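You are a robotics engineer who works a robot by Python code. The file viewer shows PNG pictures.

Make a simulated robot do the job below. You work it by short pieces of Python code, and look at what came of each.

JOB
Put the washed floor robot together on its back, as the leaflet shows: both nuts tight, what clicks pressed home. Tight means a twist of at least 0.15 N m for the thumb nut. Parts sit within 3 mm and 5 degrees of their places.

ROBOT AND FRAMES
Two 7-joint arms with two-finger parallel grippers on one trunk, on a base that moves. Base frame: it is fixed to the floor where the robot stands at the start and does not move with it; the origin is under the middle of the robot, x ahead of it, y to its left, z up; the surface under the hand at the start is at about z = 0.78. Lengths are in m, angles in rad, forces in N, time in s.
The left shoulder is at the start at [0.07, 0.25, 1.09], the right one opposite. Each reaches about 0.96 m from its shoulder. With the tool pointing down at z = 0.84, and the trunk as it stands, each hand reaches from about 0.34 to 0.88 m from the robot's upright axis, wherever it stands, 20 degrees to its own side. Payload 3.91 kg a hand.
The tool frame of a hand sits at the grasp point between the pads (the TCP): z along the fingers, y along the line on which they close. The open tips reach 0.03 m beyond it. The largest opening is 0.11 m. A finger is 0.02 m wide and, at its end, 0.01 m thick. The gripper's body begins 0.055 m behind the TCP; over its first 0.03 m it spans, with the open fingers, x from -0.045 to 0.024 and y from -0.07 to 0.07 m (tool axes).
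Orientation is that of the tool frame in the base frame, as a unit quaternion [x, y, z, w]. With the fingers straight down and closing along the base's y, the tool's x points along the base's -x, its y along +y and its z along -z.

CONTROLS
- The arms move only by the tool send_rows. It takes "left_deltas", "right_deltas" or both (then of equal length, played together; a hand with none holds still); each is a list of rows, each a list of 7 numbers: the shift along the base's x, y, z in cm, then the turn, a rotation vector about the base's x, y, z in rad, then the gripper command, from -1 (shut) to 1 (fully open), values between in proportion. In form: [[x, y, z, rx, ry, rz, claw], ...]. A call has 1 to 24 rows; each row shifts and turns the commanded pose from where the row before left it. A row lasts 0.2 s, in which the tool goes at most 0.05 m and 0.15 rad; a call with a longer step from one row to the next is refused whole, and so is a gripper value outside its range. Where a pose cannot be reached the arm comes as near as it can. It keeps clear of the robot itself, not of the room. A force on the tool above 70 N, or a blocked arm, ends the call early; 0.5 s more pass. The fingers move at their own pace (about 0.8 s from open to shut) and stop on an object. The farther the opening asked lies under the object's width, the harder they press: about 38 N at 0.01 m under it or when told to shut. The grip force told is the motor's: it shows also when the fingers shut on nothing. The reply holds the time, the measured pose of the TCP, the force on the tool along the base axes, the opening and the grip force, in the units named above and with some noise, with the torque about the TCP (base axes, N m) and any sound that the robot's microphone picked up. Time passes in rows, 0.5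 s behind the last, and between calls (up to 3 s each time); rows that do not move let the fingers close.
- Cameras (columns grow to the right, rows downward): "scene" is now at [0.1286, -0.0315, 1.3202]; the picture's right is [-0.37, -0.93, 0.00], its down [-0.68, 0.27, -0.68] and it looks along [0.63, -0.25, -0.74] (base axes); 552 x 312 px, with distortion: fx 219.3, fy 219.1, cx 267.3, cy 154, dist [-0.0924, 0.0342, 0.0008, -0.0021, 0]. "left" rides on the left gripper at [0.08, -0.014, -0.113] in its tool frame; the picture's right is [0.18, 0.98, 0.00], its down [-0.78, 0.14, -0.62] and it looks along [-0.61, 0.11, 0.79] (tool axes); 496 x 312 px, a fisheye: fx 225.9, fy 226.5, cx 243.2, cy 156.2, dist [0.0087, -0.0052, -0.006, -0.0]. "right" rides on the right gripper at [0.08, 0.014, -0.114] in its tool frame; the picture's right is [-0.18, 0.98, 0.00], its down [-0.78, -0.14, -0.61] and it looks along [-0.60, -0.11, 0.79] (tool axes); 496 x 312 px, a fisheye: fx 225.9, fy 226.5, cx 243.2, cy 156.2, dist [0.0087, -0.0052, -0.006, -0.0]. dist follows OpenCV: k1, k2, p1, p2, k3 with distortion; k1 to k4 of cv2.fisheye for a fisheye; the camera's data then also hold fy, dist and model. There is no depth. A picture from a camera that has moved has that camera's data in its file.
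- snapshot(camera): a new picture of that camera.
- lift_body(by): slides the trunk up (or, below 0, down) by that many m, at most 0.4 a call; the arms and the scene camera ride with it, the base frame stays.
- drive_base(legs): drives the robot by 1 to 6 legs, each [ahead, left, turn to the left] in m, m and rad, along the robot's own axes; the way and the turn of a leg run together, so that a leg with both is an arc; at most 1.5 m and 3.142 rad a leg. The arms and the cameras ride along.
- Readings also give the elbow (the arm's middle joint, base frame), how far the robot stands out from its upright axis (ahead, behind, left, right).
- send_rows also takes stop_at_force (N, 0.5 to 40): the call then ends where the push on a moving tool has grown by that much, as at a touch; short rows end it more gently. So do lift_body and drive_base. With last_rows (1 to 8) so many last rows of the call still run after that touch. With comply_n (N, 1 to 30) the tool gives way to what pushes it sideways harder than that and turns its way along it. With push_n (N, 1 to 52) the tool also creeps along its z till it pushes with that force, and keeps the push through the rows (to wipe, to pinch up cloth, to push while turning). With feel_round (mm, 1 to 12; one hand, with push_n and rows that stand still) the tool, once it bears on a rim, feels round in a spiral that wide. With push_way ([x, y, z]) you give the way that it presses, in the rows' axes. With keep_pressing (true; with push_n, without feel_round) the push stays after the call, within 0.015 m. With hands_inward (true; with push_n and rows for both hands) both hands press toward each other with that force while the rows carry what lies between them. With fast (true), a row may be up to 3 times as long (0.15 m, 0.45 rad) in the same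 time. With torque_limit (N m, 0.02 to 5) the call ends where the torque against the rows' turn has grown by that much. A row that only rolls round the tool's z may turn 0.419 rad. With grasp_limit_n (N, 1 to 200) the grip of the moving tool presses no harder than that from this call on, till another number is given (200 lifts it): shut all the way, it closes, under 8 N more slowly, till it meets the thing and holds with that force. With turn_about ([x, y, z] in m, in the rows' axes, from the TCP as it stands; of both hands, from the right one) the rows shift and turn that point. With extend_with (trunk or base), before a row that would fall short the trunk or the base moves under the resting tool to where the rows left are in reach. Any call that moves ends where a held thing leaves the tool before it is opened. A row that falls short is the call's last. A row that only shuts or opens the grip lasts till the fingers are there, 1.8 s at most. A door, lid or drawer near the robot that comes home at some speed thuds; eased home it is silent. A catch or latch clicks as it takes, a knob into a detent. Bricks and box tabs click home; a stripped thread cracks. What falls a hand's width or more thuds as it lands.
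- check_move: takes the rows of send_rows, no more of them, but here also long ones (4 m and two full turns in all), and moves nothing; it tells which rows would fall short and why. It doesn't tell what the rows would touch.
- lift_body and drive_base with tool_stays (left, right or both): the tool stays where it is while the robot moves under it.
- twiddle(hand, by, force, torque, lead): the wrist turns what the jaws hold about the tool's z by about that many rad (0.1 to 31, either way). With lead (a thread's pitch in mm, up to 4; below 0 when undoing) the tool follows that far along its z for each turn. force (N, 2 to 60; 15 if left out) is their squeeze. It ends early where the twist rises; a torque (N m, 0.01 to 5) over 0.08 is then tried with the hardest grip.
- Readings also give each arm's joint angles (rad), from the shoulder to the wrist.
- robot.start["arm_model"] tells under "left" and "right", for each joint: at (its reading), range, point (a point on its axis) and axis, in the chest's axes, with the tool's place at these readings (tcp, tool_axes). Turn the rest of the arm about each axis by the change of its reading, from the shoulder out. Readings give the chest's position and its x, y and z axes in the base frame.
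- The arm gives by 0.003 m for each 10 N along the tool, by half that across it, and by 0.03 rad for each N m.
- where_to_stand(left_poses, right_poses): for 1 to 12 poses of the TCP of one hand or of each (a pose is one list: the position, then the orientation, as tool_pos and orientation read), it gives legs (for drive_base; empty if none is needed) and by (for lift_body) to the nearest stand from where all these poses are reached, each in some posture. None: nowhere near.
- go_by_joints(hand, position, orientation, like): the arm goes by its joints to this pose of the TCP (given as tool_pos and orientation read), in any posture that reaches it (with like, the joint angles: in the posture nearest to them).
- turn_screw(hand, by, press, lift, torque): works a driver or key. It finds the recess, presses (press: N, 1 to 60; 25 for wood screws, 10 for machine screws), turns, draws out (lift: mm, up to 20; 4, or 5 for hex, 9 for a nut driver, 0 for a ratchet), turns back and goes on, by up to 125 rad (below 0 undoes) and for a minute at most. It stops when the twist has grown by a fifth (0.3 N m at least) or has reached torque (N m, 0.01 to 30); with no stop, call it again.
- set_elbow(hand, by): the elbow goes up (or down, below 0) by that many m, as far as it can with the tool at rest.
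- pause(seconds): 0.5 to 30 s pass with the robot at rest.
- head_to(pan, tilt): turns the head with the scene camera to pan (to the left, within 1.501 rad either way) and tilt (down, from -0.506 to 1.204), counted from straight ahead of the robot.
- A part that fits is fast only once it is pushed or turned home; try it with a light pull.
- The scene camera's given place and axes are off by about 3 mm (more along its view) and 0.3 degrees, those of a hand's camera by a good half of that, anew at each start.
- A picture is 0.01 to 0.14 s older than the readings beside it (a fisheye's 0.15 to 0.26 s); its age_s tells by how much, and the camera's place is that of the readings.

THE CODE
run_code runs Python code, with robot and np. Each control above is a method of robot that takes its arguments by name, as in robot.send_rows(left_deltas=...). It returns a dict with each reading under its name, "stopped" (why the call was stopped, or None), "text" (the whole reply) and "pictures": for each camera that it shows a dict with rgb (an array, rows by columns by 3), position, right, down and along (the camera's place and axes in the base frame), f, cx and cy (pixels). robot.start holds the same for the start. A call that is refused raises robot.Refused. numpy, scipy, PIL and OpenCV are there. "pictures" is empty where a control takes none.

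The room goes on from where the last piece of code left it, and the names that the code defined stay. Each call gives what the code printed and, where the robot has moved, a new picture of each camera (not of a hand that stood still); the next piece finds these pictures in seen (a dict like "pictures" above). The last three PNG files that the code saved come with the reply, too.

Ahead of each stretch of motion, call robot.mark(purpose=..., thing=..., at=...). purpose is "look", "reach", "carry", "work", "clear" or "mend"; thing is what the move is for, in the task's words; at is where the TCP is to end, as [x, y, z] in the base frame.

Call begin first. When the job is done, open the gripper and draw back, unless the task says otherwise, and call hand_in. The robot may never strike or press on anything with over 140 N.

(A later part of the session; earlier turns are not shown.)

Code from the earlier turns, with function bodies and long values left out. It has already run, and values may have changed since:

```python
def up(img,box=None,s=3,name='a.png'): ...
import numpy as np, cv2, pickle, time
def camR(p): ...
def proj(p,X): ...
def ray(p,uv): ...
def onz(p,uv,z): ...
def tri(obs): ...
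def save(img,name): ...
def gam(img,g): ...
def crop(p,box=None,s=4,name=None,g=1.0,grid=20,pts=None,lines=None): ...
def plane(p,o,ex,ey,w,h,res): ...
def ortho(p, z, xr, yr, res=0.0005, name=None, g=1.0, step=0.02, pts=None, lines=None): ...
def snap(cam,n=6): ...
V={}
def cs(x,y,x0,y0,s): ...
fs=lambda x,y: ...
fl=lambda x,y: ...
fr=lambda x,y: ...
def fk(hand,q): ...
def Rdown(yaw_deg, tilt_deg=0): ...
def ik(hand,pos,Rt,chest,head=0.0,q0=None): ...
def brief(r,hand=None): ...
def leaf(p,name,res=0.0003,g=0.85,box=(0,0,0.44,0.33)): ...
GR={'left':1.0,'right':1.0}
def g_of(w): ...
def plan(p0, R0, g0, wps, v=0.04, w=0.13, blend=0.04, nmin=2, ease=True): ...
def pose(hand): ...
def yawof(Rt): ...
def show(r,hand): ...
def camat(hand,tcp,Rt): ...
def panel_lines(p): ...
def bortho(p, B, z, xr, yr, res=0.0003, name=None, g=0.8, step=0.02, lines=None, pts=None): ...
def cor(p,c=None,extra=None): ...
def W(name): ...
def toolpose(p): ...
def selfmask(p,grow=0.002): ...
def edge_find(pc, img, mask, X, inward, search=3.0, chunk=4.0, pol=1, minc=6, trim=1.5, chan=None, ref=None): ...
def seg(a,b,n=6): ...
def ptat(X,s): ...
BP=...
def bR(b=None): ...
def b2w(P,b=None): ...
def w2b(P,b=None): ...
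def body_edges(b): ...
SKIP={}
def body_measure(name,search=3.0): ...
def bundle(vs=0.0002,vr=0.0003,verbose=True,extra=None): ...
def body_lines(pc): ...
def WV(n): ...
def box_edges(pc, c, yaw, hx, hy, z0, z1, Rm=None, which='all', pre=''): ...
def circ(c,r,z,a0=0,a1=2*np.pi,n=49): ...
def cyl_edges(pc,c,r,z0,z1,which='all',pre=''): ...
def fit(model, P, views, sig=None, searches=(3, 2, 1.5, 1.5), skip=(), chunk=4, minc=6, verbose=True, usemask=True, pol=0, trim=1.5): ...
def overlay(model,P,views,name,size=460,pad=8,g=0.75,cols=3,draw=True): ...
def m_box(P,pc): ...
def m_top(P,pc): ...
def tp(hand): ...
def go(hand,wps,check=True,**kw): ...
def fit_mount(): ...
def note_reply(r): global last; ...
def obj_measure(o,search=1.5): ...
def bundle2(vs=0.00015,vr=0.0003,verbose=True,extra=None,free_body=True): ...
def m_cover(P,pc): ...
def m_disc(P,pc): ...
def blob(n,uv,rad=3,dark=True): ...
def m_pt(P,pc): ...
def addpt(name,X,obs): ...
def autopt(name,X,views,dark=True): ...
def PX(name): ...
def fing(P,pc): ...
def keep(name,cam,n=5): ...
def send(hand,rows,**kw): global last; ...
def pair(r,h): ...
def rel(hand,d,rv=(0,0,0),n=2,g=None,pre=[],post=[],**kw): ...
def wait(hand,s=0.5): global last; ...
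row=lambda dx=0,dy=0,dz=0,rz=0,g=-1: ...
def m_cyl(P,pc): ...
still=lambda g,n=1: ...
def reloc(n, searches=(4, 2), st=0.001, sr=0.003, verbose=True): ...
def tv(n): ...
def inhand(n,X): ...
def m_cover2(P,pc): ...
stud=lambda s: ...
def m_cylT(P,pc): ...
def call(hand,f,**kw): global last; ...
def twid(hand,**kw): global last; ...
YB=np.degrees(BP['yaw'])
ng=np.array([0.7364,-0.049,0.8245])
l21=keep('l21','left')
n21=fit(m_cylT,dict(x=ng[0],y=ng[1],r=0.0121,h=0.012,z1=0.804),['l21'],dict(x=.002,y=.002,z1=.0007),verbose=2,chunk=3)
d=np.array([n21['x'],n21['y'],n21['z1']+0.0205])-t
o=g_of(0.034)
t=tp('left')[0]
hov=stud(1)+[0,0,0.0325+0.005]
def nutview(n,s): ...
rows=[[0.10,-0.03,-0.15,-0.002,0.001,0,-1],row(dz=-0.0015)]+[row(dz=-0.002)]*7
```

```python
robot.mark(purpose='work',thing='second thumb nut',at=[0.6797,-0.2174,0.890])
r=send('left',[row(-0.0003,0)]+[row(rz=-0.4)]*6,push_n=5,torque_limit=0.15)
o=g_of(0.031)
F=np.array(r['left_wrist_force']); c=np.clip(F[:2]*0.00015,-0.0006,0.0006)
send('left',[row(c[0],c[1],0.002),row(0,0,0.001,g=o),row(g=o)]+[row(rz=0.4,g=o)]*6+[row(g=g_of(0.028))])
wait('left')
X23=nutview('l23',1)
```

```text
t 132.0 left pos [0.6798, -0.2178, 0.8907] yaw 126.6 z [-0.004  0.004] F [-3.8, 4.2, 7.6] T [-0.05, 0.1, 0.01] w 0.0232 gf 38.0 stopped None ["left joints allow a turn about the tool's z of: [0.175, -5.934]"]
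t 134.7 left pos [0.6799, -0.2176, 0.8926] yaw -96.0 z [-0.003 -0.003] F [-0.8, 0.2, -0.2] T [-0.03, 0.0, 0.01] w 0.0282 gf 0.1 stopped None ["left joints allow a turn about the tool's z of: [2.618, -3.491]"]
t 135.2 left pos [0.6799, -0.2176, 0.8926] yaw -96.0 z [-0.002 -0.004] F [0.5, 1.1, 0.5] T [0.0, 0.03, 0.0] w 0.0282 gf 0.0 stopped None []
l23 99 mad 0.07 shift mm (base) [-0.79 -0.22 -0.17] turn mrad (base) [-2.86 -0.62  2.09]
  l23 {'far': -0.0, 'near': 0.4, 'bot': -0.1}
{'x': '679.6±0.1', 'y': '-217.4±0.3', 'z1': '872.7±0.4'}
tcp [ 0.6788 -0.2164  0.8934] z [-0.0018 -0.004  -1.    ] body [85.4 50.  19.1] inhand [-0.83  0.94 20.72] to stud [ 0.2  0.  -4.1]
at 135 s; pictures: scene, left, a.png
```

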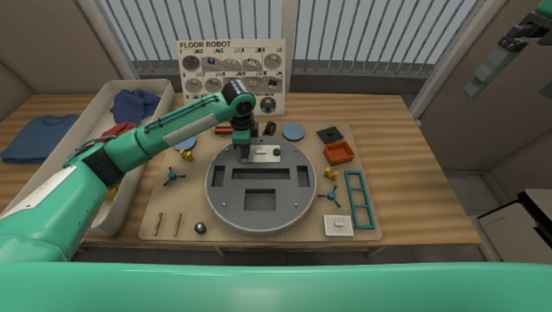

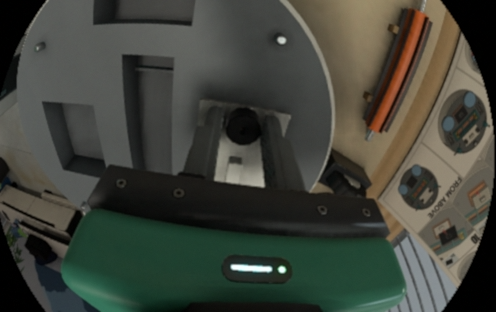

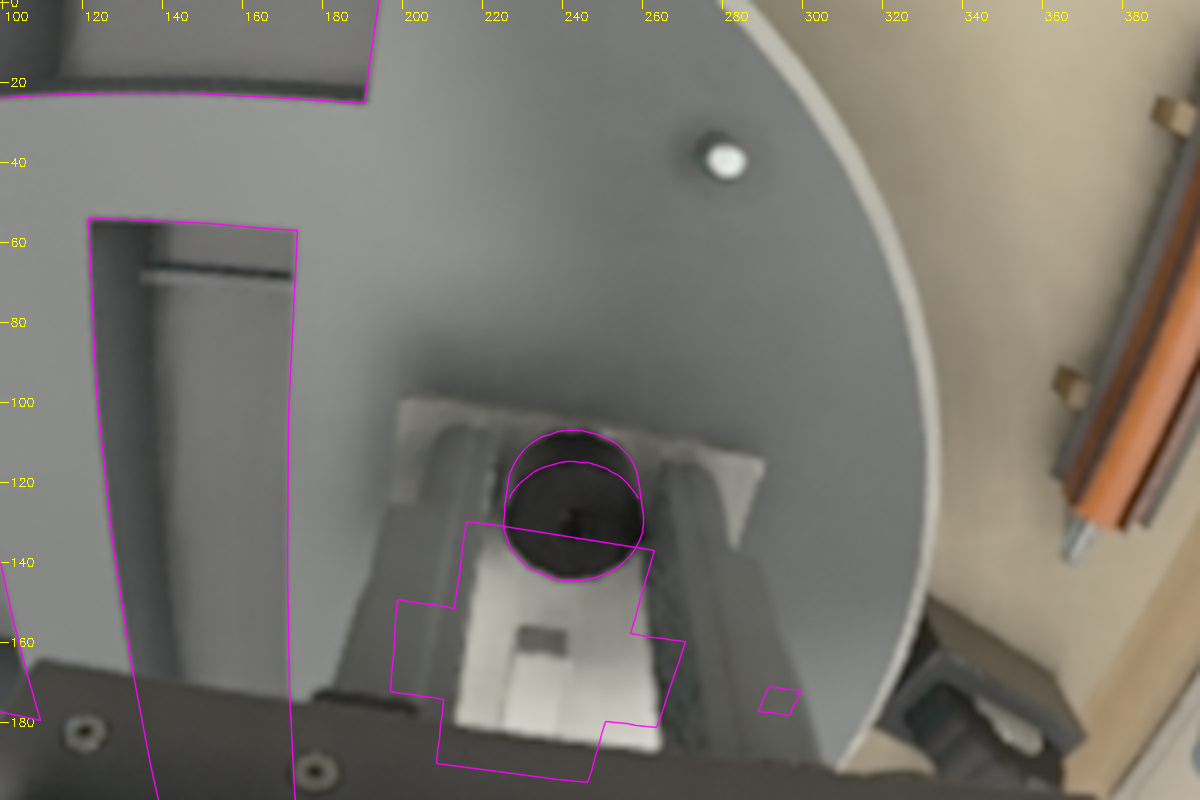

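```python
send('left',[[0.06,-0.08,-0.03,0.003,-0.002,0,g_of(0.028)]])
r=twid('left',by=28,force=15,torque=0.22,lead=0.7)
keep('l24','left'); SKIP['l24']=['bay']; reloc('l24')
for nm,s in [('L',1),('R',-1)]:
    X=stud(s)
    try:
        a=fit(m_cylT,dict(x=X[0],y=X[1],r=0.0121,h=0.012,z1=BP['z']+0.017),['l24'],dict(x=.002,y=.002,z1=.002),verbose=2,usemask=False,minc=4,chunk=3); print(nm,np.round(w2b([a['x'],a['y'],a['z1']])*1e3,1))
    except Exception as e: print(nm,e)
pc=WV('l24'); crop(V['l24'],(20,0,440,200),3.4,'a.png',g=0.7,lines=body_lines(pc));
```

```text
t 135.9 left pos [0.6802, -0.2184, 0.891] yaw -95.9 z [0.005 0.007] F [0.4, 0.2, 0.7] T [0.02, 0.0, 0.0] w 0.0282 gf 0.1 stopped None ["left joints allow a turn about the tool's z of: [2.618, -3.491]"]
t 198.9 left pos [0.6799, -0.2163, 0.8908] yaw -103.1 z [0.017 0.011] F [0.5, -0.4, -0.1] T [-0.03, -0.03, 0.02] w 0.0378 gf 0.0 stopped the twist at the wrist rose to the torque asked for ['fingers rolled: 16.336', 'strokes: 8', 'stopped: the twist at the wrist rose to the torque asked for']
l24 88 mad 0.06 shift mm (base) [-0.89 -0.51  0.41] turn mrad (base) [-1.82 -1.05  1.15]
  l24 {'far': 0.0, 'near': -0.8, 'bot': 0.0, 's1': -1.0, 's-1': -0.6}
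{'x': '679.6±0.1', 'y': '-217.4±0.2', 'z1': '870.4±0.4'}
L [85.5 50.  16.8]
  l24 {'far': -0.0}
{'x': '673.2±0.4', 'y': '-316.7±1.6', 'z1': '870.2±1.2'}
R [ 89.3 -49.4  16.5]
at 199 s; pictures: scene, left, a.png
```

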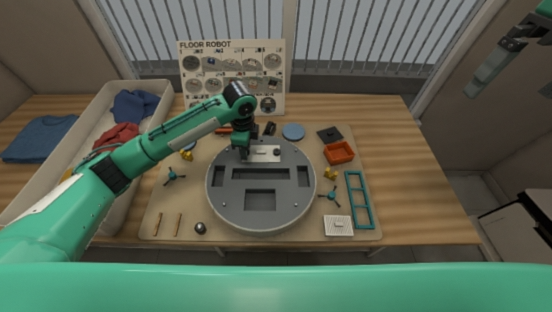

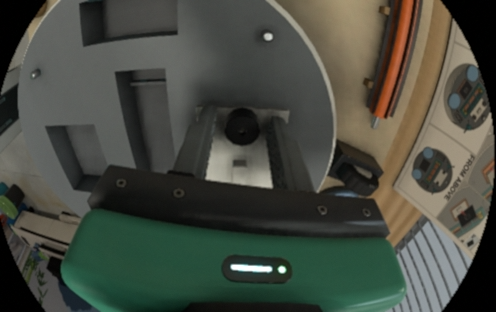

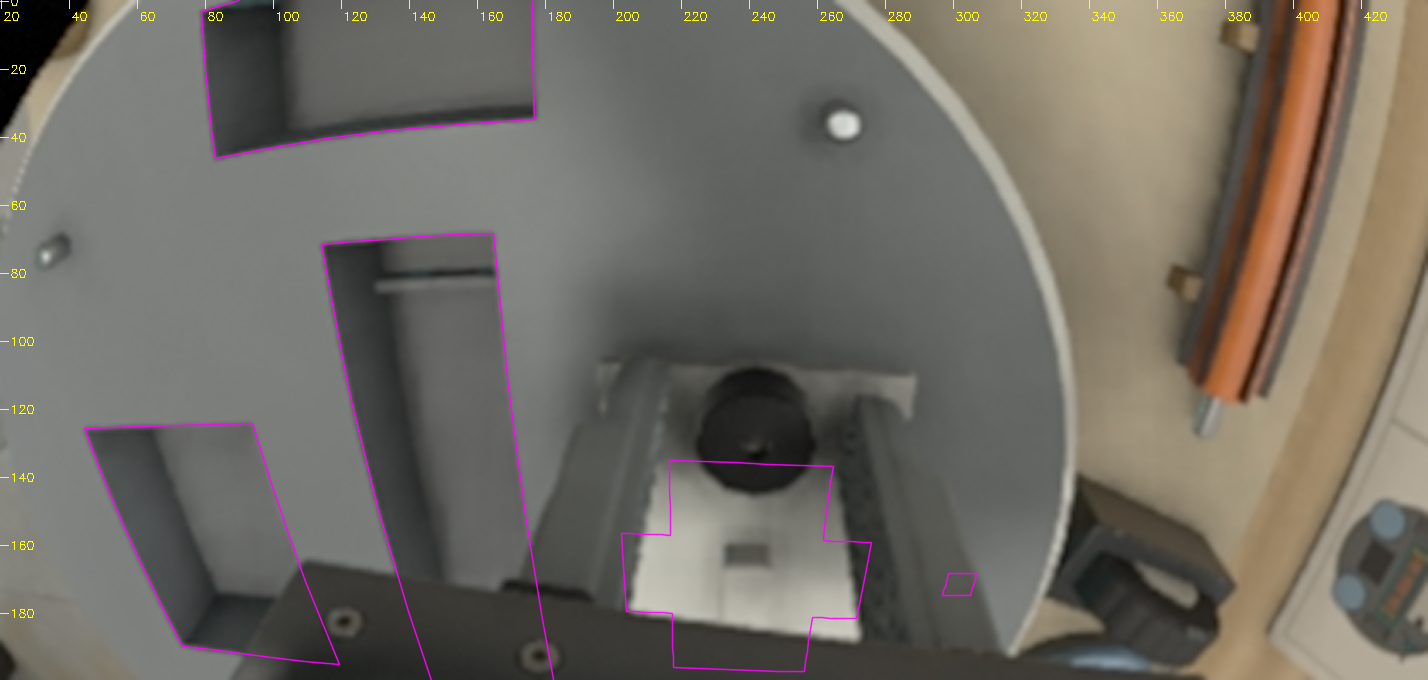

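```python
def show_views(X,rad,views,name,size=460,g=0.7,cols=3,model=None,P=None):
    ims=[]
    for n in views:
        pc=WV(n); c=proj(pc,X); h=int(rad/np.linalg.norm(pc['position']-np.array(X))*pc['f']*1.05)+2; x0,y0=int(c[0]-h),int(c[1]-h)
        big=cv2.copyMakeBorder(np.asarray(V[n]['rgb'],np.float32),400,400,400,400,cv2.BORDER_CONSTANT)
        Ls=[proj(pc,X_)+400 for X_,i in model(P,pc).values()] if model else None
        im=crop(big,(x0+400,y0+400,x0+400+2*h,y0+400+2*h),size/(2*h),g=g,grid=0,lines=Ls); im=cv2.resize(im,(size,size))
        cv2.putText(im,'%s x0=%d y0=%d s=%.2f'%(n,x0,y0,size/(2*h)),(4,14),0,.45,(255,255,0),1); ims.append(im); SV[n]=(x0,y0,size/(2*h),len(ims)-1,size,cols)
    while len(ims)%cols and len(ims)>cols: ims.append(np.zeros_like(ims[0]))
    save(np.vstack([np.hstack(ims[i:i+cols]) for i in range(0,len(ims),cols)]),name)
SV={}
def pick(n,x,y):
    x0,y0,s,i,size,cols=SV[n]; return (WV(n),((x-(i%cols)*size+.5)/s-.5+x0,(y-(i//cols)*size+.5)/s-.5+y0))
show_views([0.725,0.0,0.812],0.038,['l4','l5','l9','l13','l14','l21'],'a.png')
```

```text
at 199 s; pictures: a.png
```

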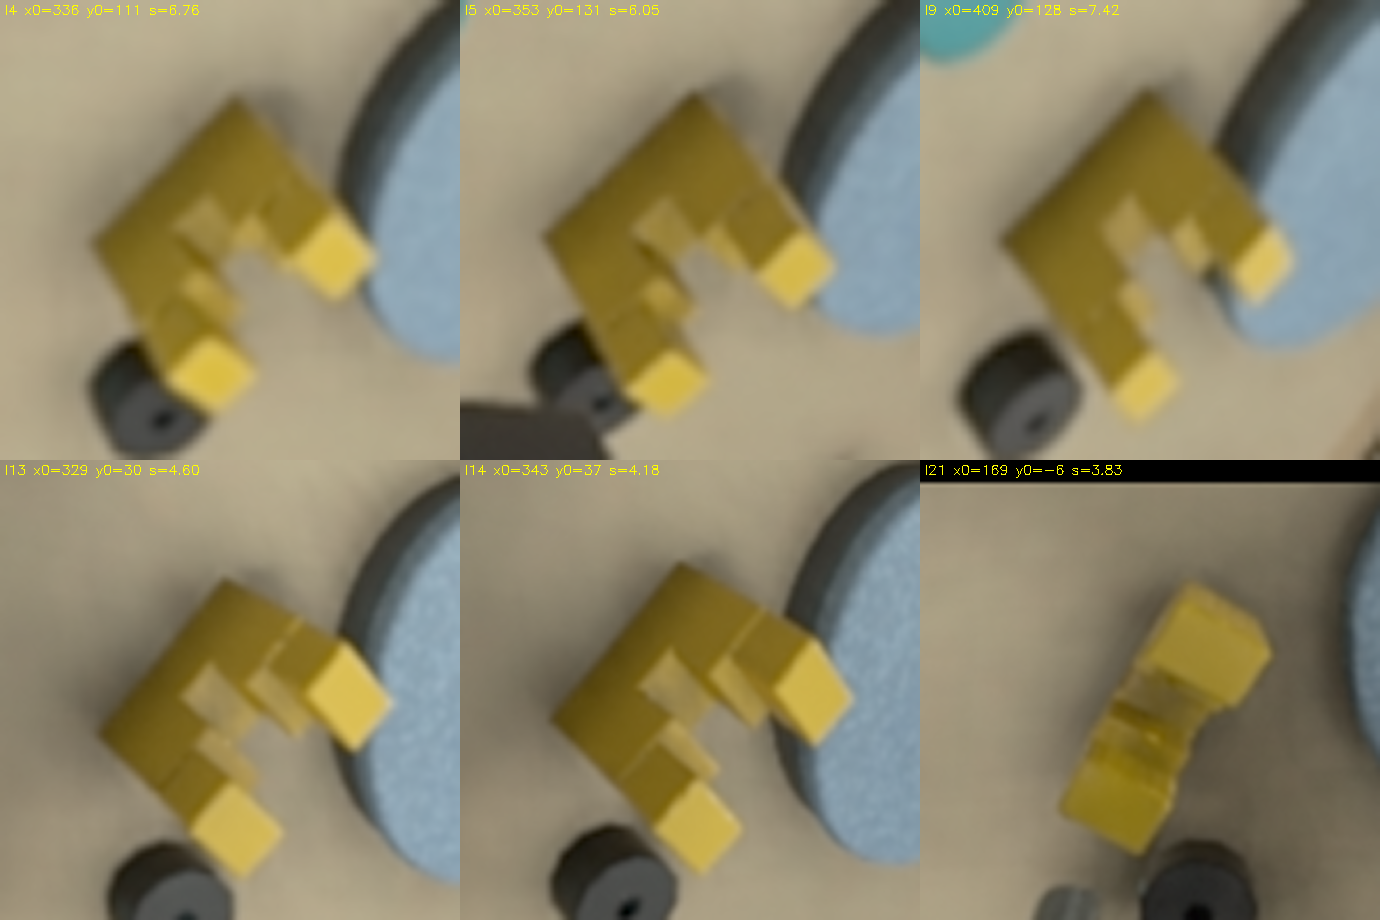

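```python
TT={
'base near A':[pick('l4',236,94),pick('l5',697,90),pick('l9',1148,88),pick('l13',226,578),pick('l14',682,562)],
'base near B':[pick('l4',90,242),pick('l5',542,236),pick('l9',1001,241),pick('l13',97,733),pick('l14',551,719)],
'topA near out':[pick('l13',346,641),pick('l14',813,636),pick('l4',332,216)],
'topA far out':[pick('l13',393,703),pick('l14',855,698),pick('l4',377,259),pick('l21',1272,655)],
'topA far in':[pick('l13',354,753),pick('l14',816,747),pick('l4',335,302),pick('l21',1232,705)],
'topA near in':[pick('l13',305,693),pick('l14',774,692),pick('l4',290,261)],
'topB far out':[pick('l13',241,881),pick('l14',701,875),pick('l4',213,416),pick('l21',1139,855)],
'topB near out':[pick('l13',190,828),pick('l14',655,826),pick('l4',167,376),pick('l21',1059,808)],
'topB far in':[pick('l13',284,832),pick('l14',743,828),pick('l4',257,374),pick('l21',1172,800)],
'slot near A':[pick('l13',212,662),pick('l14',671,649),pick('l4',208,196)],
'slot near B':[pick('l13',181,698),pick('l14',639,685),pick('l4',174,229)],
'shoulder A in':[pick('l13',247,683),pick('l14',710,672)],
'shoulder A out':[pick('l13',301,620),pick('l14',765,607)],
}
Q={}
for k,o in TT.items():
    X,e=tri(o); Q[k]=X; print(k,np.round(X*1e3,1),np.abs(e).max())
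e=Q['base near A']-Q['base near B']; print(np.linalg.norm(e),np.degrees(np.arctan2(e[1],e[0])))
e=Q['topA far out']-Q['topB far out']; print(np.linalg.norm(e),np.degrees(np.arctan2(e[1],e[0])))
def m_chan(P,pc):
    E={}; x0,x1=BP['rx0'],BP['rx1']; d=P['d']; cam=w2b(pc['position'])
    def add(k,a,b,n): E[k]=(b2w(seg(a,b)),bR().apply(n))
    for s in (1,-1):
        y0,y1=s*P['y0'],s*P['y1']
        add('o%d'%s,[x0+.004,y1,-d+P['h']],[x1-.012,y1,-d+P['h']],[0,1,0]); add('i%d'%s,[x0+.004,y0,-d+P['h']],[x1-.012,y0,-d+P['h']],[0,1,0])
        add('e%d'%s,[x0+.002,s*BP['rhy'],-d],[x1-.012,s*BP['rhy'],-d],[0,1,0])
        yy=y0 if abs(cam[1])<P['y0'] or cam[1]*s<0 else y1
        add('f%d'%s,[x0+.004,yy,-d],[x1-.012,yy,-d],[0,1,0])
    add('near',[x0,-0.06,-d],[x0,0.06,-d],[1,0,0])
    return E
ch=dict(d=0.027,y0=0.071,y1=0.073,h=0.004)
ch=fit(m_chan,ch,['l7','l16','l17'],dict(d=0.003),skip=['o1','o-1','i1','i-1','f1','f-1','e1'],verbose=2,searches=(5,3,2))
show_views(b2w([0.01,-0.075,-0.025]),0.03,['l7','l16','l17','l18','l12','r0'],'a.png',model=m_chan,P=ch,g=0.6)
show_views(b2w([0.01,0.075,-0.025]),0.03,['l7','l22','l23','l24','l20','l12'],'b.png',model=m_chan,P=ch,g=0.6)
```

```text
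base near A [728.5  16.8 792.9] 1.51
base near B [711.2 -17.7 792.1] 1.43
topA near out [726.2  18.3 833. ] 1.37
topA far out [742.6  10.6 830.6] 1.67
topA far in [737.5   1.4 831.1] 1.62
topA near in [723.    8.3 831.8] 1.03
topB far out [724.7 -24.7 830.6] 1.76
topB near out [711.3 -17.3 830.1] 1.29
topB far in [729.4 -15.  830.5] 1.33
slot near A [720.2   4.5 808.3] 1.28
slot near B [716.4  -3.  808. ] 1.33
shoulder A in [725.7   3.7 813.5] 1.33
shoulder A out [730.8  17.3 816. ] 1.57
0.038718618098167984 63.300712047857076
0.03961202749401053 63.01773538745045
  l7 {'near': 0.0}
  l16 {'e-1': 0.7, 'near': -0.3}
  l17 {'e-1': 0.6, 'near': -0.1}
{'d': '30.4±0.1'}
at 199 s; pictures: a.png, b.png
```

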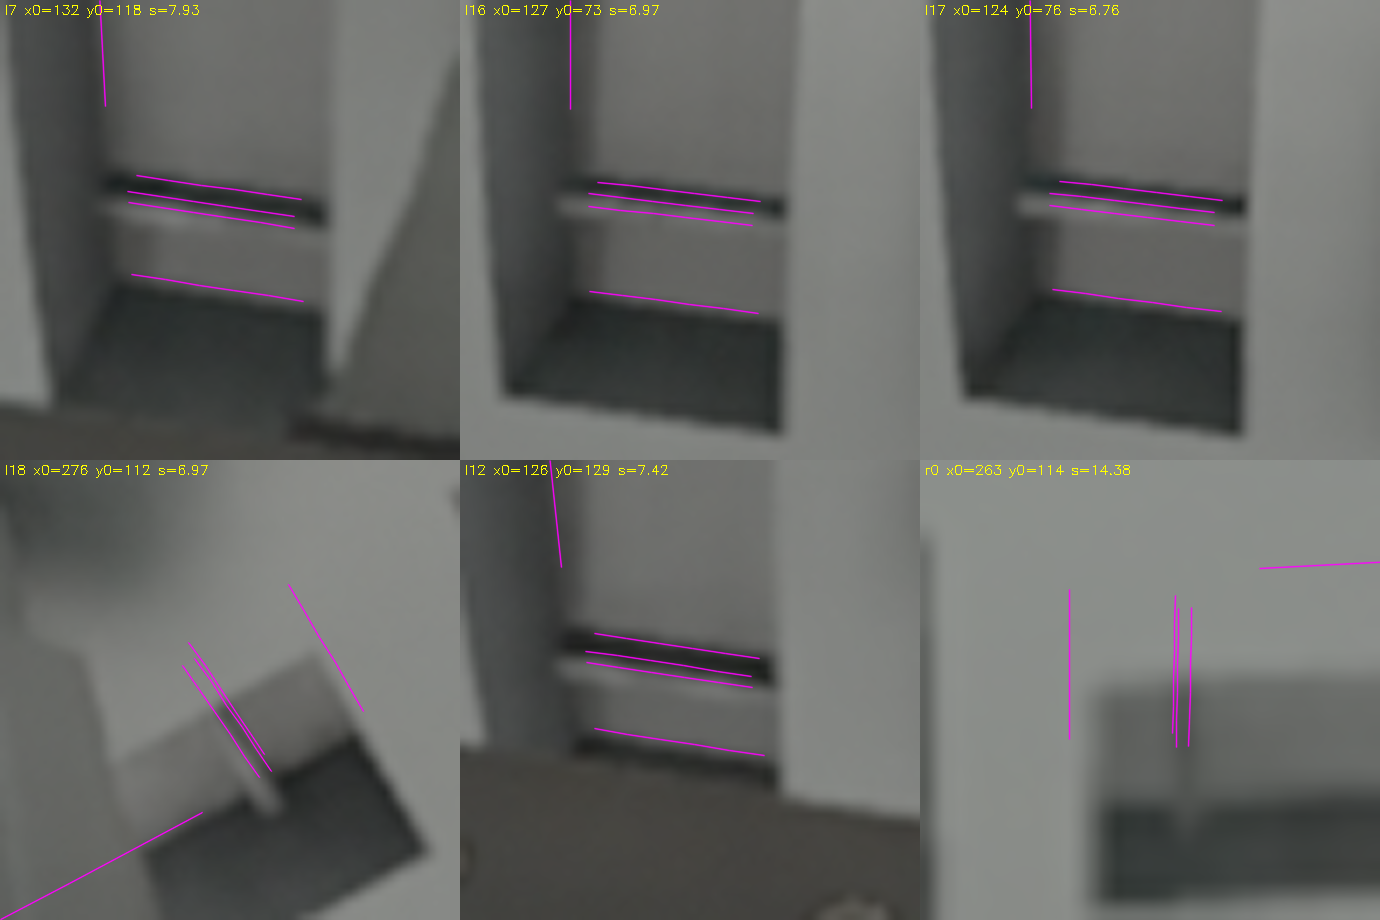

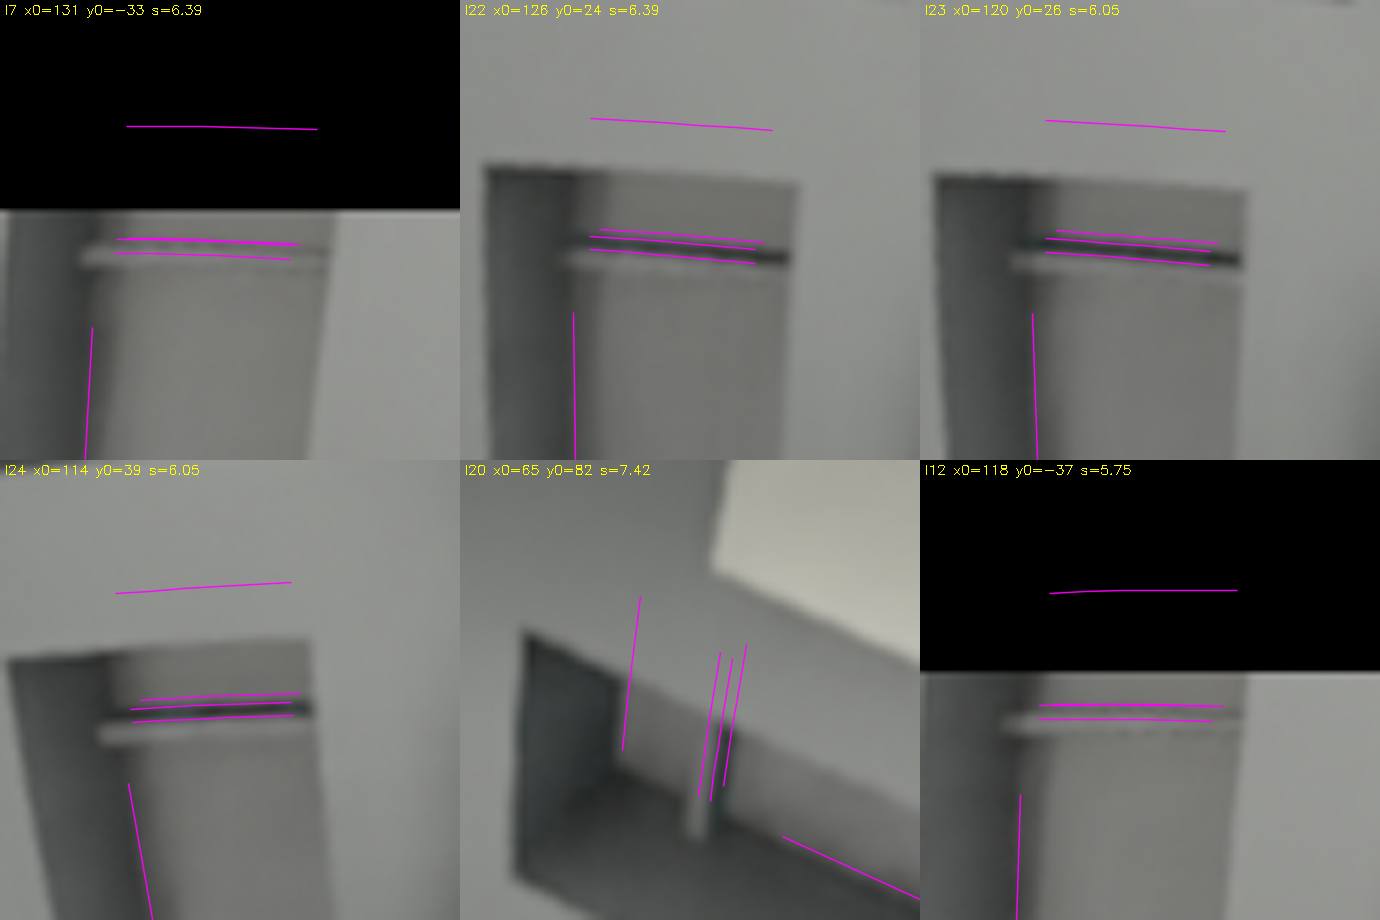

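```python
sk=['near']+[(n,k) for n in ['l7','l16','l17','l12'] for k in ['o1','i1','f1','e1']]+[(n,k) for n in ['l22','l23','l24'] for k in ['o-1','i-1','f-1','e-1','e1']]
ch=fit(m_chan,dict(d=0.029,y0=0.070,y1=0.0725,h=0.006),['l7','l16','l17','l12','l22','l23','l24'],dict(d=0.003,y0=.003,y1=.003,h=.003),skip=sk,verbose=2,searches=(1.5,1.2,1.2),minc=4)
def m_bear(P,pc):
    c=np.array([P['x'],P['y']]); ey=np.array([-np.sin(P['yaw']),np.cos(P['yaw'])]); E={}
    B=box_edges(pc,c,P['yaw'],P['hx'],P['hy'],P['z1']-P['h'],P['z1'])
    E.update({k:v for k,v in B.items() if k[0] in 'b'})
    for s in (1,-1):
        T_=box_edges(pc,c+s*ey*(P['hy']-P['pw']/2),P['yaw'],P['hx'],P['pw']/2,P['z1']-0.012,P['z1'],which='top',pre='p%d'%s); E.update(T_)
    return E
e=Q['topA far out']-Q['topB far out']
bL=dict(x=0.7267,y=-0.0035,yaw=np.arctan2(e[1],e[0])-np.pi/2,hx=0.008,hy=0.0198,pw=0.0105,z1=0.831,h=0.039)
for n in ['l13','l14','l21']:
    a=fit(m_bear,bL,[n],dict(x=.002,y=.002,yaw=.05,hx=.002,hy=.002,pw=.002,z1=.0005,h=.002),verbose=2,skip=['b0','b2'] if n!='l21' else ['b0','b1','b2','b3'],chunk=3)
    if n=='l13': bL=a
overlay(m_bear,bL,['l13','l14','l21','l4','l0','l1'],'a.png')
```

```text
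l7 {'o-1': 0.6, 'i-1': -0.0, 'f-1': 0.2}
  l16 {'o-1': 0.2, 'i-1': -0.0, 'e-1': 0.1, 'f-1': 0.1}
  l17 {'o-1': 0.1, 'i-1': -0.1, 'e-1': 0.0, 'f-1': -0.1}
  l12 {'o-1': 0.6, 'i-1': -0.2, 'f-1': -0.0}
  l22 {'o1': 0.2, 'i1': -0.1, 'f1': -0.2}
  l23 {'o1': 0.1, 'i1': -0.2, 'f1': -0.0}
  l24 {'o1': 0.1, 'i1': -0.0, 'f1': -0.0}
{'d': '29.4±0.1', 'y0': '69.4±0.1', 'y1': '72.2±0.1', 'h': '6.7±0.2'}
  l13 {'b3': -0.0, 'p1t0': 0.0, 'p1t1': -0.1, 'p1t2': 0.0, 'p1t3': -0.2, 'p-1t0': 0.0, 'p-1t1': 0.1, 'p-1t2': -0.0, 'p-1t3': 0.1}
{'x': '727.0±0.4', 'y': '-4.1±0.2', 'yaw': '-27.08±0.27', 'hx': '7.8±0.1', 'hy': '19.9±0.1', 'pw': '10.8±0.1', 'z1': '831.0±0.5', 'h': '38.3±0.3'}
  l14 {'b3': -0.0, 'p1t0': 0.0, 'p1t1': 0.0, 'p1t2': -0.0, 'p1t3': 0.1, 'p-1t0': 0.0, 'p-1t1': -0.0, 'p-1t3': -0.0}
{'x': '725.9±0.5', 'y': '-3.4±0.2', 'yaw': '-26.95±0.24', 'hx': '7.7±0.1', 'hy': '20.9±0.1', 'pw': '10.6±0.2', 'z1': '830.9±0.5', 'h': '38.1±0.3'}
  l21 {'p1t0': -0.0, 'p1t1': 0.1, 'p1t2': -0.0, 'p1t3': 1.3, 'p-1t0': 0.0, 'p-1t1': -0.2, 'p-1t2': 0.0, 'p-1t3': -0.1}
{'x': '727.0±0.1', 'y': '-2.7±0.1', 'yaw': '-26.42±0.26', 'hx': '8.1±0.1', 'hy': '20.1±0.1', 'pw': '11.1±0.1', 'z1': '831.0±0.5', 'h': '38.3±2.0'}
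at 199 s; pictures: a.png
```

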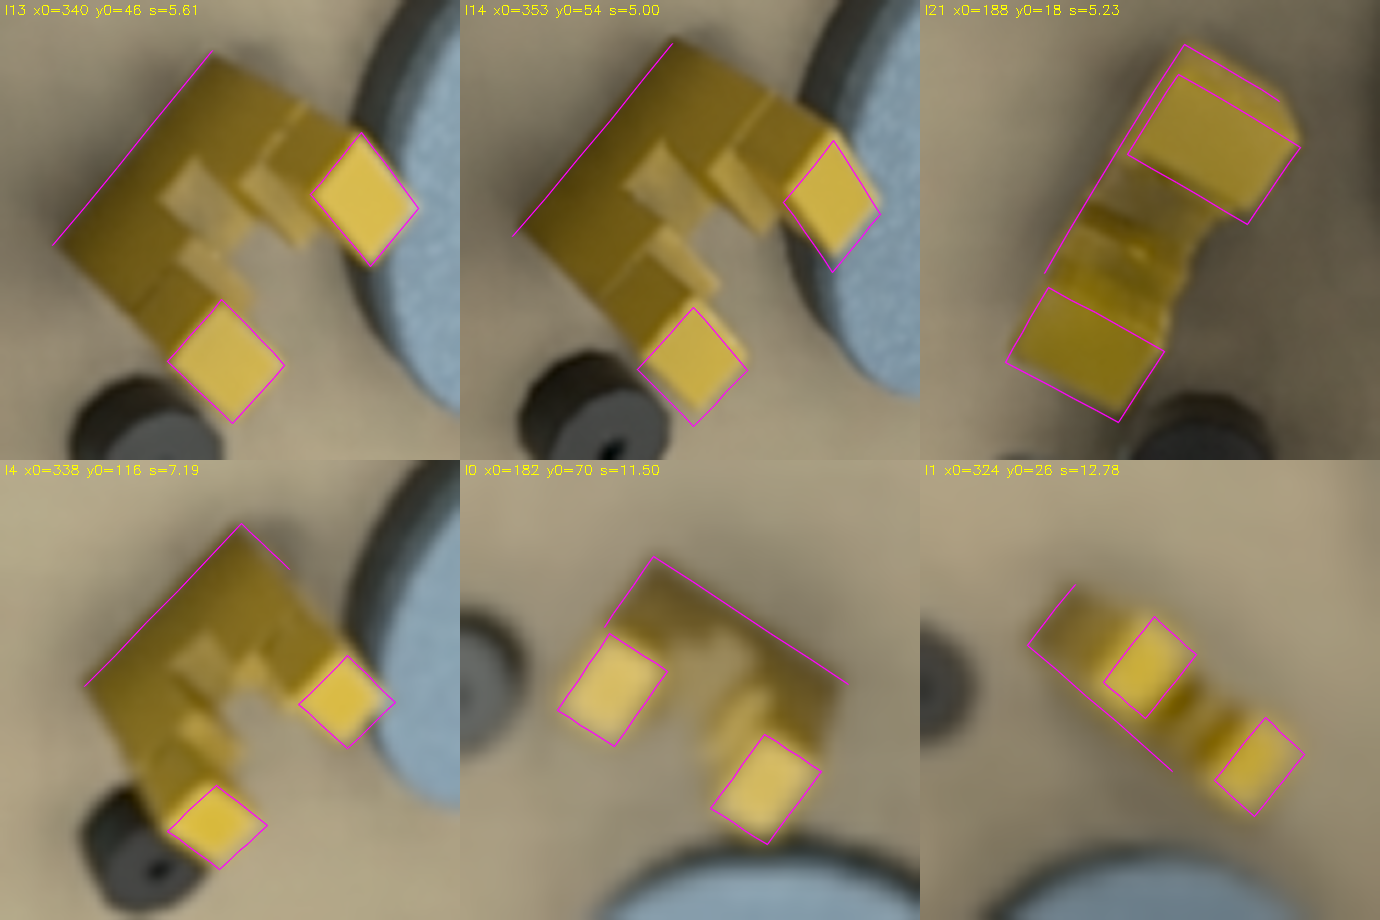

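```python
bg=np.array([0.727,-0.003,0.8535]); by=-26.7; o=g_of(0.056)
robot.mark(purpose='reach',thing='left roller bearing',at=bg.tolist())
t=tp('left')[0]
go('left',[(t+[0,0,0.03],None,g_of(0.04)),([0.695,-0.15,0.925],Rdown(-82),o),([0.725,-0.02,0.905],Rdown(by-3),o),(bg+[0,0,0.022],Rdown(by),o)],blend=0.03)
wait('left')
keep('l25','left')
b25=fit(m_bear,dict(bL,x=0.727,y=-0.003,hx=0.008,hy=0.02,pw=0.011,h=0.039),['l25'],dict(x=.002,y=.002,yaw=.05,z1=.001,h=.002),verbose=2,chunk=3)
t,Rt=tv('l25'); print(t,yawof(Rt))
overlay(m_bear,b25,['l25'],'a.png',size=800,pad=30)
```

```text
t 202.2 left pos [0.7269, -0.0037, 0.8758] yaw -26.8 z [ 0.001 -0.004] F [0.6, 0.0, 0.0] T [0.04, 0.01, 0.01] w 0.0559 gf 0.0 stopped None ["left joints allow a turn about the tool's z of: [3.491, -2.793]"]
   rows 14 at [ 0.7272 -0.0028  0.8758] err mm [0.2 0.2 0.3]
t 202.7 left pos [0.7269, -0.0036, 0.876] yaw -26.8 z [ 0.001 -0.004] F [-0.1, -0.1, 0.4] T [0.01, 0.0, 0.01] w 0.0559 gf 0.0 stopped None []
  l25 {'b3': -0.0, 'p1t0': -0.8, 'p1t1': -0.1, 'p1t2': -0.0, 'p1t3': -0.3, 'p-1t0': -0.0, 'p-1t1': -0.5, 'p-1t2': -0.5, 'p-1t3': -0.3}
{'x': '726.8±0.3', 'y': '-3.5±0.1', 'yaw': '-26.67±0.30', 'z1': '830.8±0.6', 'h': '38.4±0.4'}
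[ 0.7271 -0.0028  0.876 ] -26.883632705272078
at 203 s; pictures: scene, left, a.png
```

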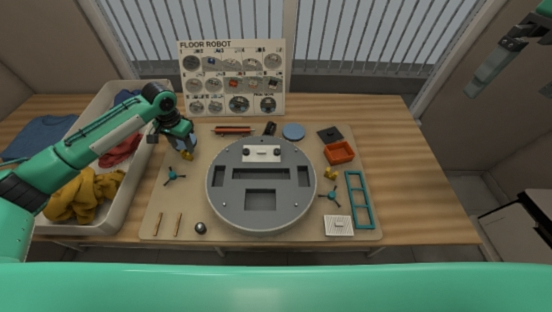

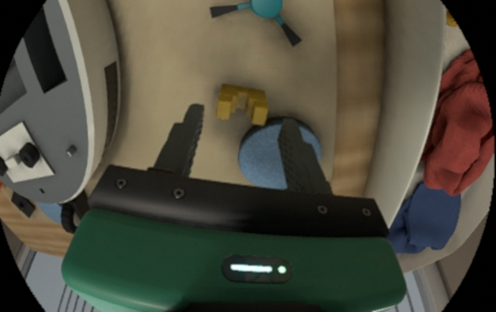

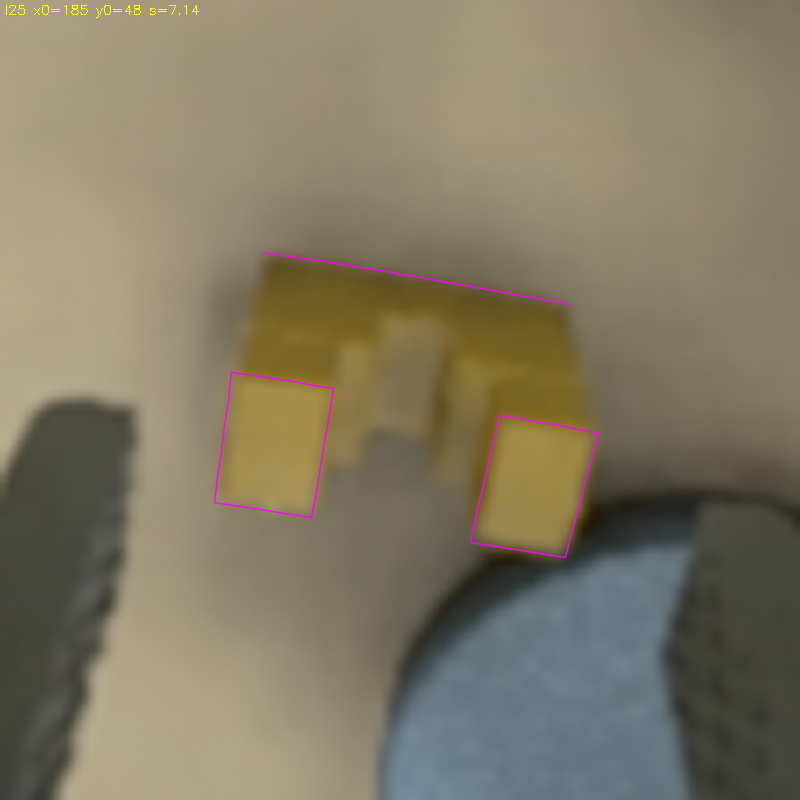

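```python
def path_pts(hand,wps,**pk):
    p0,R0=tp(hand); rows=np.array(plan(p0,R0,GR[hand],wps,**pk)); return p0+np.cumsum(rows[:,:3],0)/100
d=np.array([b25['x'],b25['y'],b25['z1']+0.0225])-t; print(d)
o=g_of(0.05)
rel('left',d,rv=(0.003,0.001,0.003),n=3,g=o,post=still(o)+still(-1))
t=tp('left')[0]
slot=lambda s:b2w([0.0095,s*0.0808,0])
hov=slot(1)+[0,0,0.004+0.0615]; YB=np.degrees(BP['yaw'])
wps=[(t+[0,0,0.06],None,-1),([0.70,-0.05,0.945],Rdown(-50),-1),(hov+[0.006,0.012,0.025],Rdown(YB-90),-1),(hov,Rdown(YB-90),-1)]
print(path_pts('left',wps,blend=0.025,v=0.035))
robot.mark(purpose='carry',thing='left roller bearing',at=(slot(1)+[0,0,0.032]).tolist())
go('left',wps,blend=0.025,v=0.035)
wait('left')
def bearview(n,hand,s,hx0=0.0):
    keep(n,hand); SKIP[n]=['bay','roll2' if s==1 else 'roll0']; reloc(n); t,Rt=tv(n); X=t+Rt.apply([hx0,0,0.0225])
    a=fit(m_bear,dict(bL,x=X[0],y=X[1],yaw=np.radians(yawof(Rt)),hx=0.008,hy=0.02,pw=0.011,h=0.039,z1=X[2]),[n],dict(x=.002,y=.002,yaw=.02,z1=.001,h=.001),verbose=2,usemask=False,chunk=3,skip=['p1t2','p-1t0'])
    X=np.array([a['x'],a['y'],a['z1']])
    print('tcp',t,'z',Rt.apply([0,0,1]),'yaw',yawof(Rt),'body',np.round(w2b(X)*1e3,1),'inhand',np.round(inhand(n,X)*1e3,2),'to slot',np.round((slot(s)-X)*1e3,1),'dyaw',YB-90-np.degrees(a['yaw']))
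    pc=WV(n); crop(V[n],(150,20,350,200),5,'a.png',g=0.7,lines=body_lines(pc)+[proj(pc,X_) for X_,i in m_bear(a,pc).values()]); return a
b26=bearview('l26','left',1)
```

```text
[-0.0003 -0.0007 -0.0227]
t 204.3 left pos [0.7268, -0.0042, 0.853] yaw -26.7 z [-0.002  0.   ] F [-0.3, -0.2, 0.8] T [-0.01, 0.0, 0.01] w 0.039 gf 38.1 stopped None ["left joints allow a turn about the tool's z of: [3.491, -2.967]"]
[[ 0.7261 -0.0043  0.8677]
 [ 0.7257 -0.005   0.8995]
 [ 0.7208 -0.0136  0.9191]
 [ 0.7128 -0.0276  0.9291]
 [ 0.7047 -0.0417  0.939 ]
 [ 0.6939 -0.0581  0.9446]
 [ 0.6811 -0.0755  0.9448]
 [ 0.6676 -0.0937  0.9447]
 [ 0.6541 -0.1118  0.9446]
 [ 0.6407 -0.13    0.9444]
 [ 0.6272 -0.1481  0.9443]
 [ 0.6183 -0.1603  0.9427]
 [ 0.6093 -0.1747  0.928 ]
 [ 0.6072 -0.179   0.9192]]
t 207.6 left pos [0.6078, -0.1791, 0.9203] yaw -95.6 z [ 0.003 -0.   ] F [-0.9, 0.2, -0.8] T [0.04, 0.01, -0.04] w 0.039 gf 37.7 stopped None ["left joints allow a turn about the tool's z of: [2.793, -3.316]"]
   rows 14 at [ 0.6074 -0.1774  0.9197] err mm [0.2 1.6 0.6]
t 208.1 left pos [0.6078, -0.1792, 0.9206] yaw -95.6 z [ 0.003 -0.   ] F [-0.8, 0.3, 0.3] T [0.01, -0.01, -0.01] w 0.039 gf 37.8 stopped None []
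l26 76 mad 0.07 shift mm (base) [-0.04 -0.86 -1.04] turn mrad (base) [-5.97  1.09  2.65]
  l26 {'b3': -0.0, 'p1t0': -0.2, 'p1t1': -1.0, 'p1t3': -0.1, 'p-1t1': -1.0, 'p-1t2': -0.2, 'p-1t3': -0.4}
{'x': '607.0±0.1', 'y': '-180.3±0.4', 'yaw': '-95.03±0.30', 'z1': '896.7±0.8', 'h': '38.9±0.4'}
tcp [ 0.6073 -0.1789  0.9195] z [-0.0018 -0.0059 -1.    ] yaw -95.46321885521762 body [ 9.4 79.5 43. ] inhand [-1.24 -0.16 22.81] to slot [  0.2   1.3 -43. ] dyaw -0.8507439651373403
at 208 s; pictures: scene, left, a.png
```

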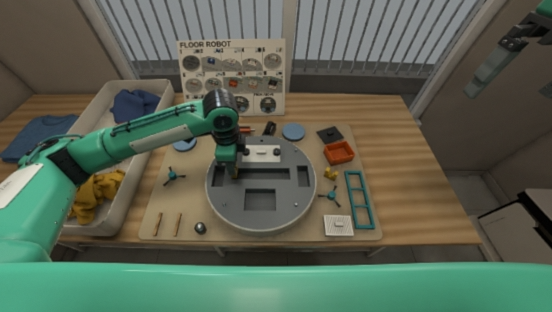

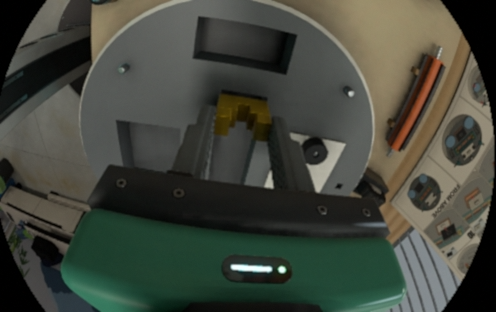

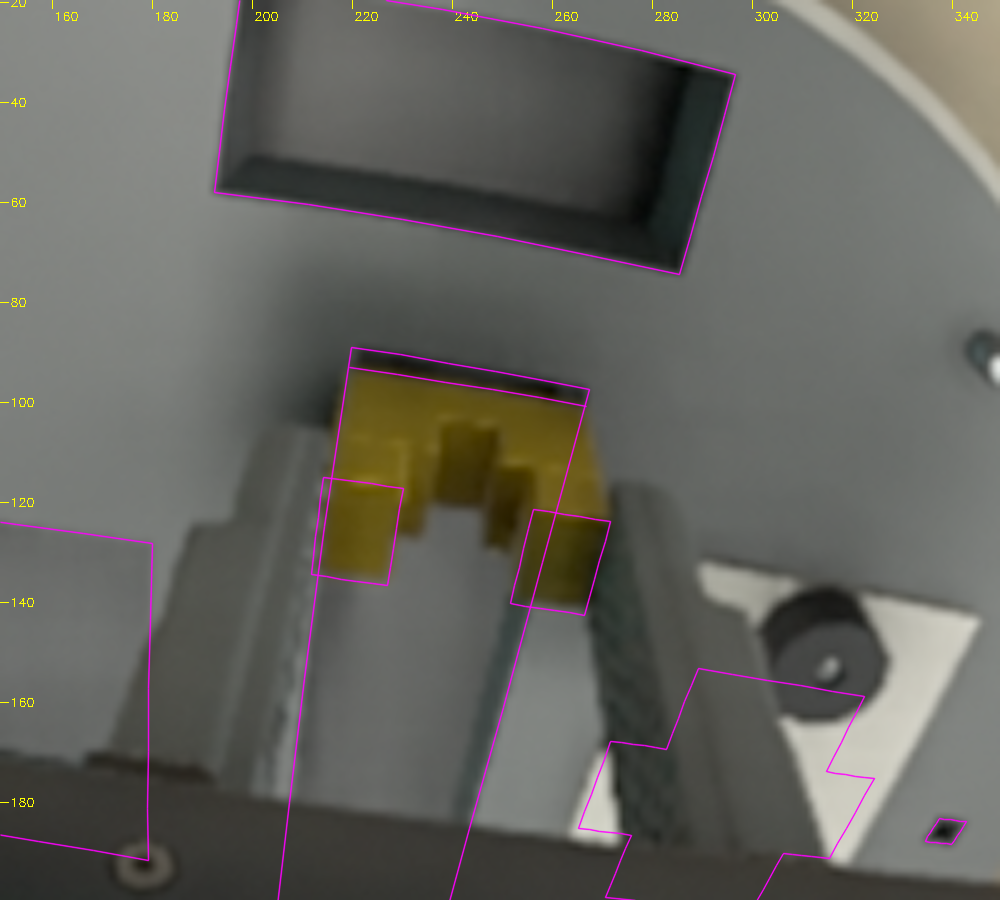

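```python
rows=[[0.02,0.08,-0.1,0.002,0,-0.009,-1],row(dz=-0.0015)]+[row(dz=-0.002)]*2+[row(dz=-0.004)]*4+[row(dz=-0.003)]*5
r=send('left',rows,stop_at_force=5)
print(tp('left')[0])
```

```text
t 211.4 left pos [0.6074, -0.1785, 0.8855] yaw -96.0 z [-0.001  0.001] F [1.1, -0.1, 0.5] T [0.03, 0.01, -0.02] w 0.039 gf 38.0 stopped stopped in row 13 (left hand): the force on the tool changed by as much as was asked; the commanded pose now lies on the row's line, as far along as the tool got ["left joints allow a turn about the tool's z of: [2.793, -3.491]", "stopped in row 13 (left hand): the force on the tool changed by as much as was asked; the commanded pose now lies on the row's line, as far along as the tool got"]
[ 0.6085 -0.1779  0.8851]
at 211 s; pictures: scene, left
```

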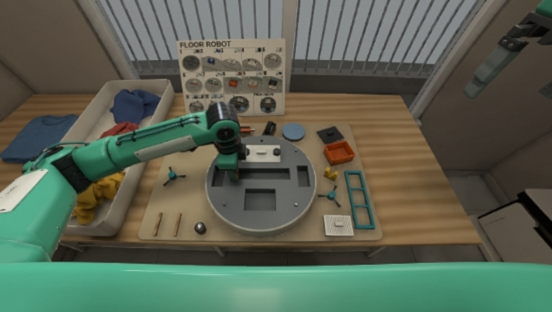

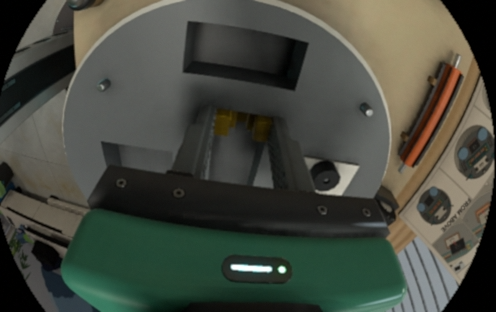

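```python
robot.mark(purpose='work',thing='left roller bearing',at=[0.6075,-0.1785,0.885])
r=send('left',[row()]*6,push_n=22)
print(tp('left')[0]); print([l for l in r['text'].split('\n') if not l.startswith(('left_','right_'))])
b27=bearview('l27','left',1,-0.001)
```

```text
t 212.7 left pos [0.6074, -0.1787, 0.8852] yaw -96.2 z [ 0.003 -0.   ] F [-1.6, 2.0, 20.8] T [0.12, 0.06, -0.01] w 0.039 gf 38.1 stopped None ["left joints allow a turn about the tool's z of: [2.793, -3.491]"]
[ 0.6088 -0.1787  0.8856]
['t: 212.7', "left joints allow a turn about the tool's z of: [2.793, -3.491]", 'trunk travel left (down, up): [-0.644, 0.296]', 'robot x, y, heading: [0.1094, -0.2278, -0.104]', 'stands out: [0.546, 0.29, 0.524, 0.705]', 'chest position: [0.1119, -0.2275, 1.2092]', 'chest axes: [[0.9948, -0.1022, -0.0014], [0.1022, 0.9948, 0.0011], [0.0013, -0.0012, 1.0]]', 'head pan, tilt: [0.0, 0.92]']
l27 73 mad 0.08 shift mm (base) [-1.21  0.77 -1.89] turn mrad (base) [-5.03  6.02  0.44]
  l27 {'p1t0': -0.2, 'p1t1': 0.2, 'p1t3': 0.2, 'p-1t1': -0.1, 'p-1t2': -0.1, 'p-1t3': -0.1}
{'x': '606.7±0.1', 'y': '-178.9±0.4', 'yaw': '-96.08±0.33', 'z1': '861.8±0.7', 'h': '39.0±1.0'}
tcp [ 0.6069 -0.1785  0.8841] z [-0.0036 -0.0041 -1.    ] yaw -96.02274633153777 body [ 9.  80.9  8.2] inhand [-0.25 -0.09 22.26] to slot [ 0.5 -0.1 -8.2] dyaw 0.2032324248689008
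at 213 s; pictures: scene, a.png
```

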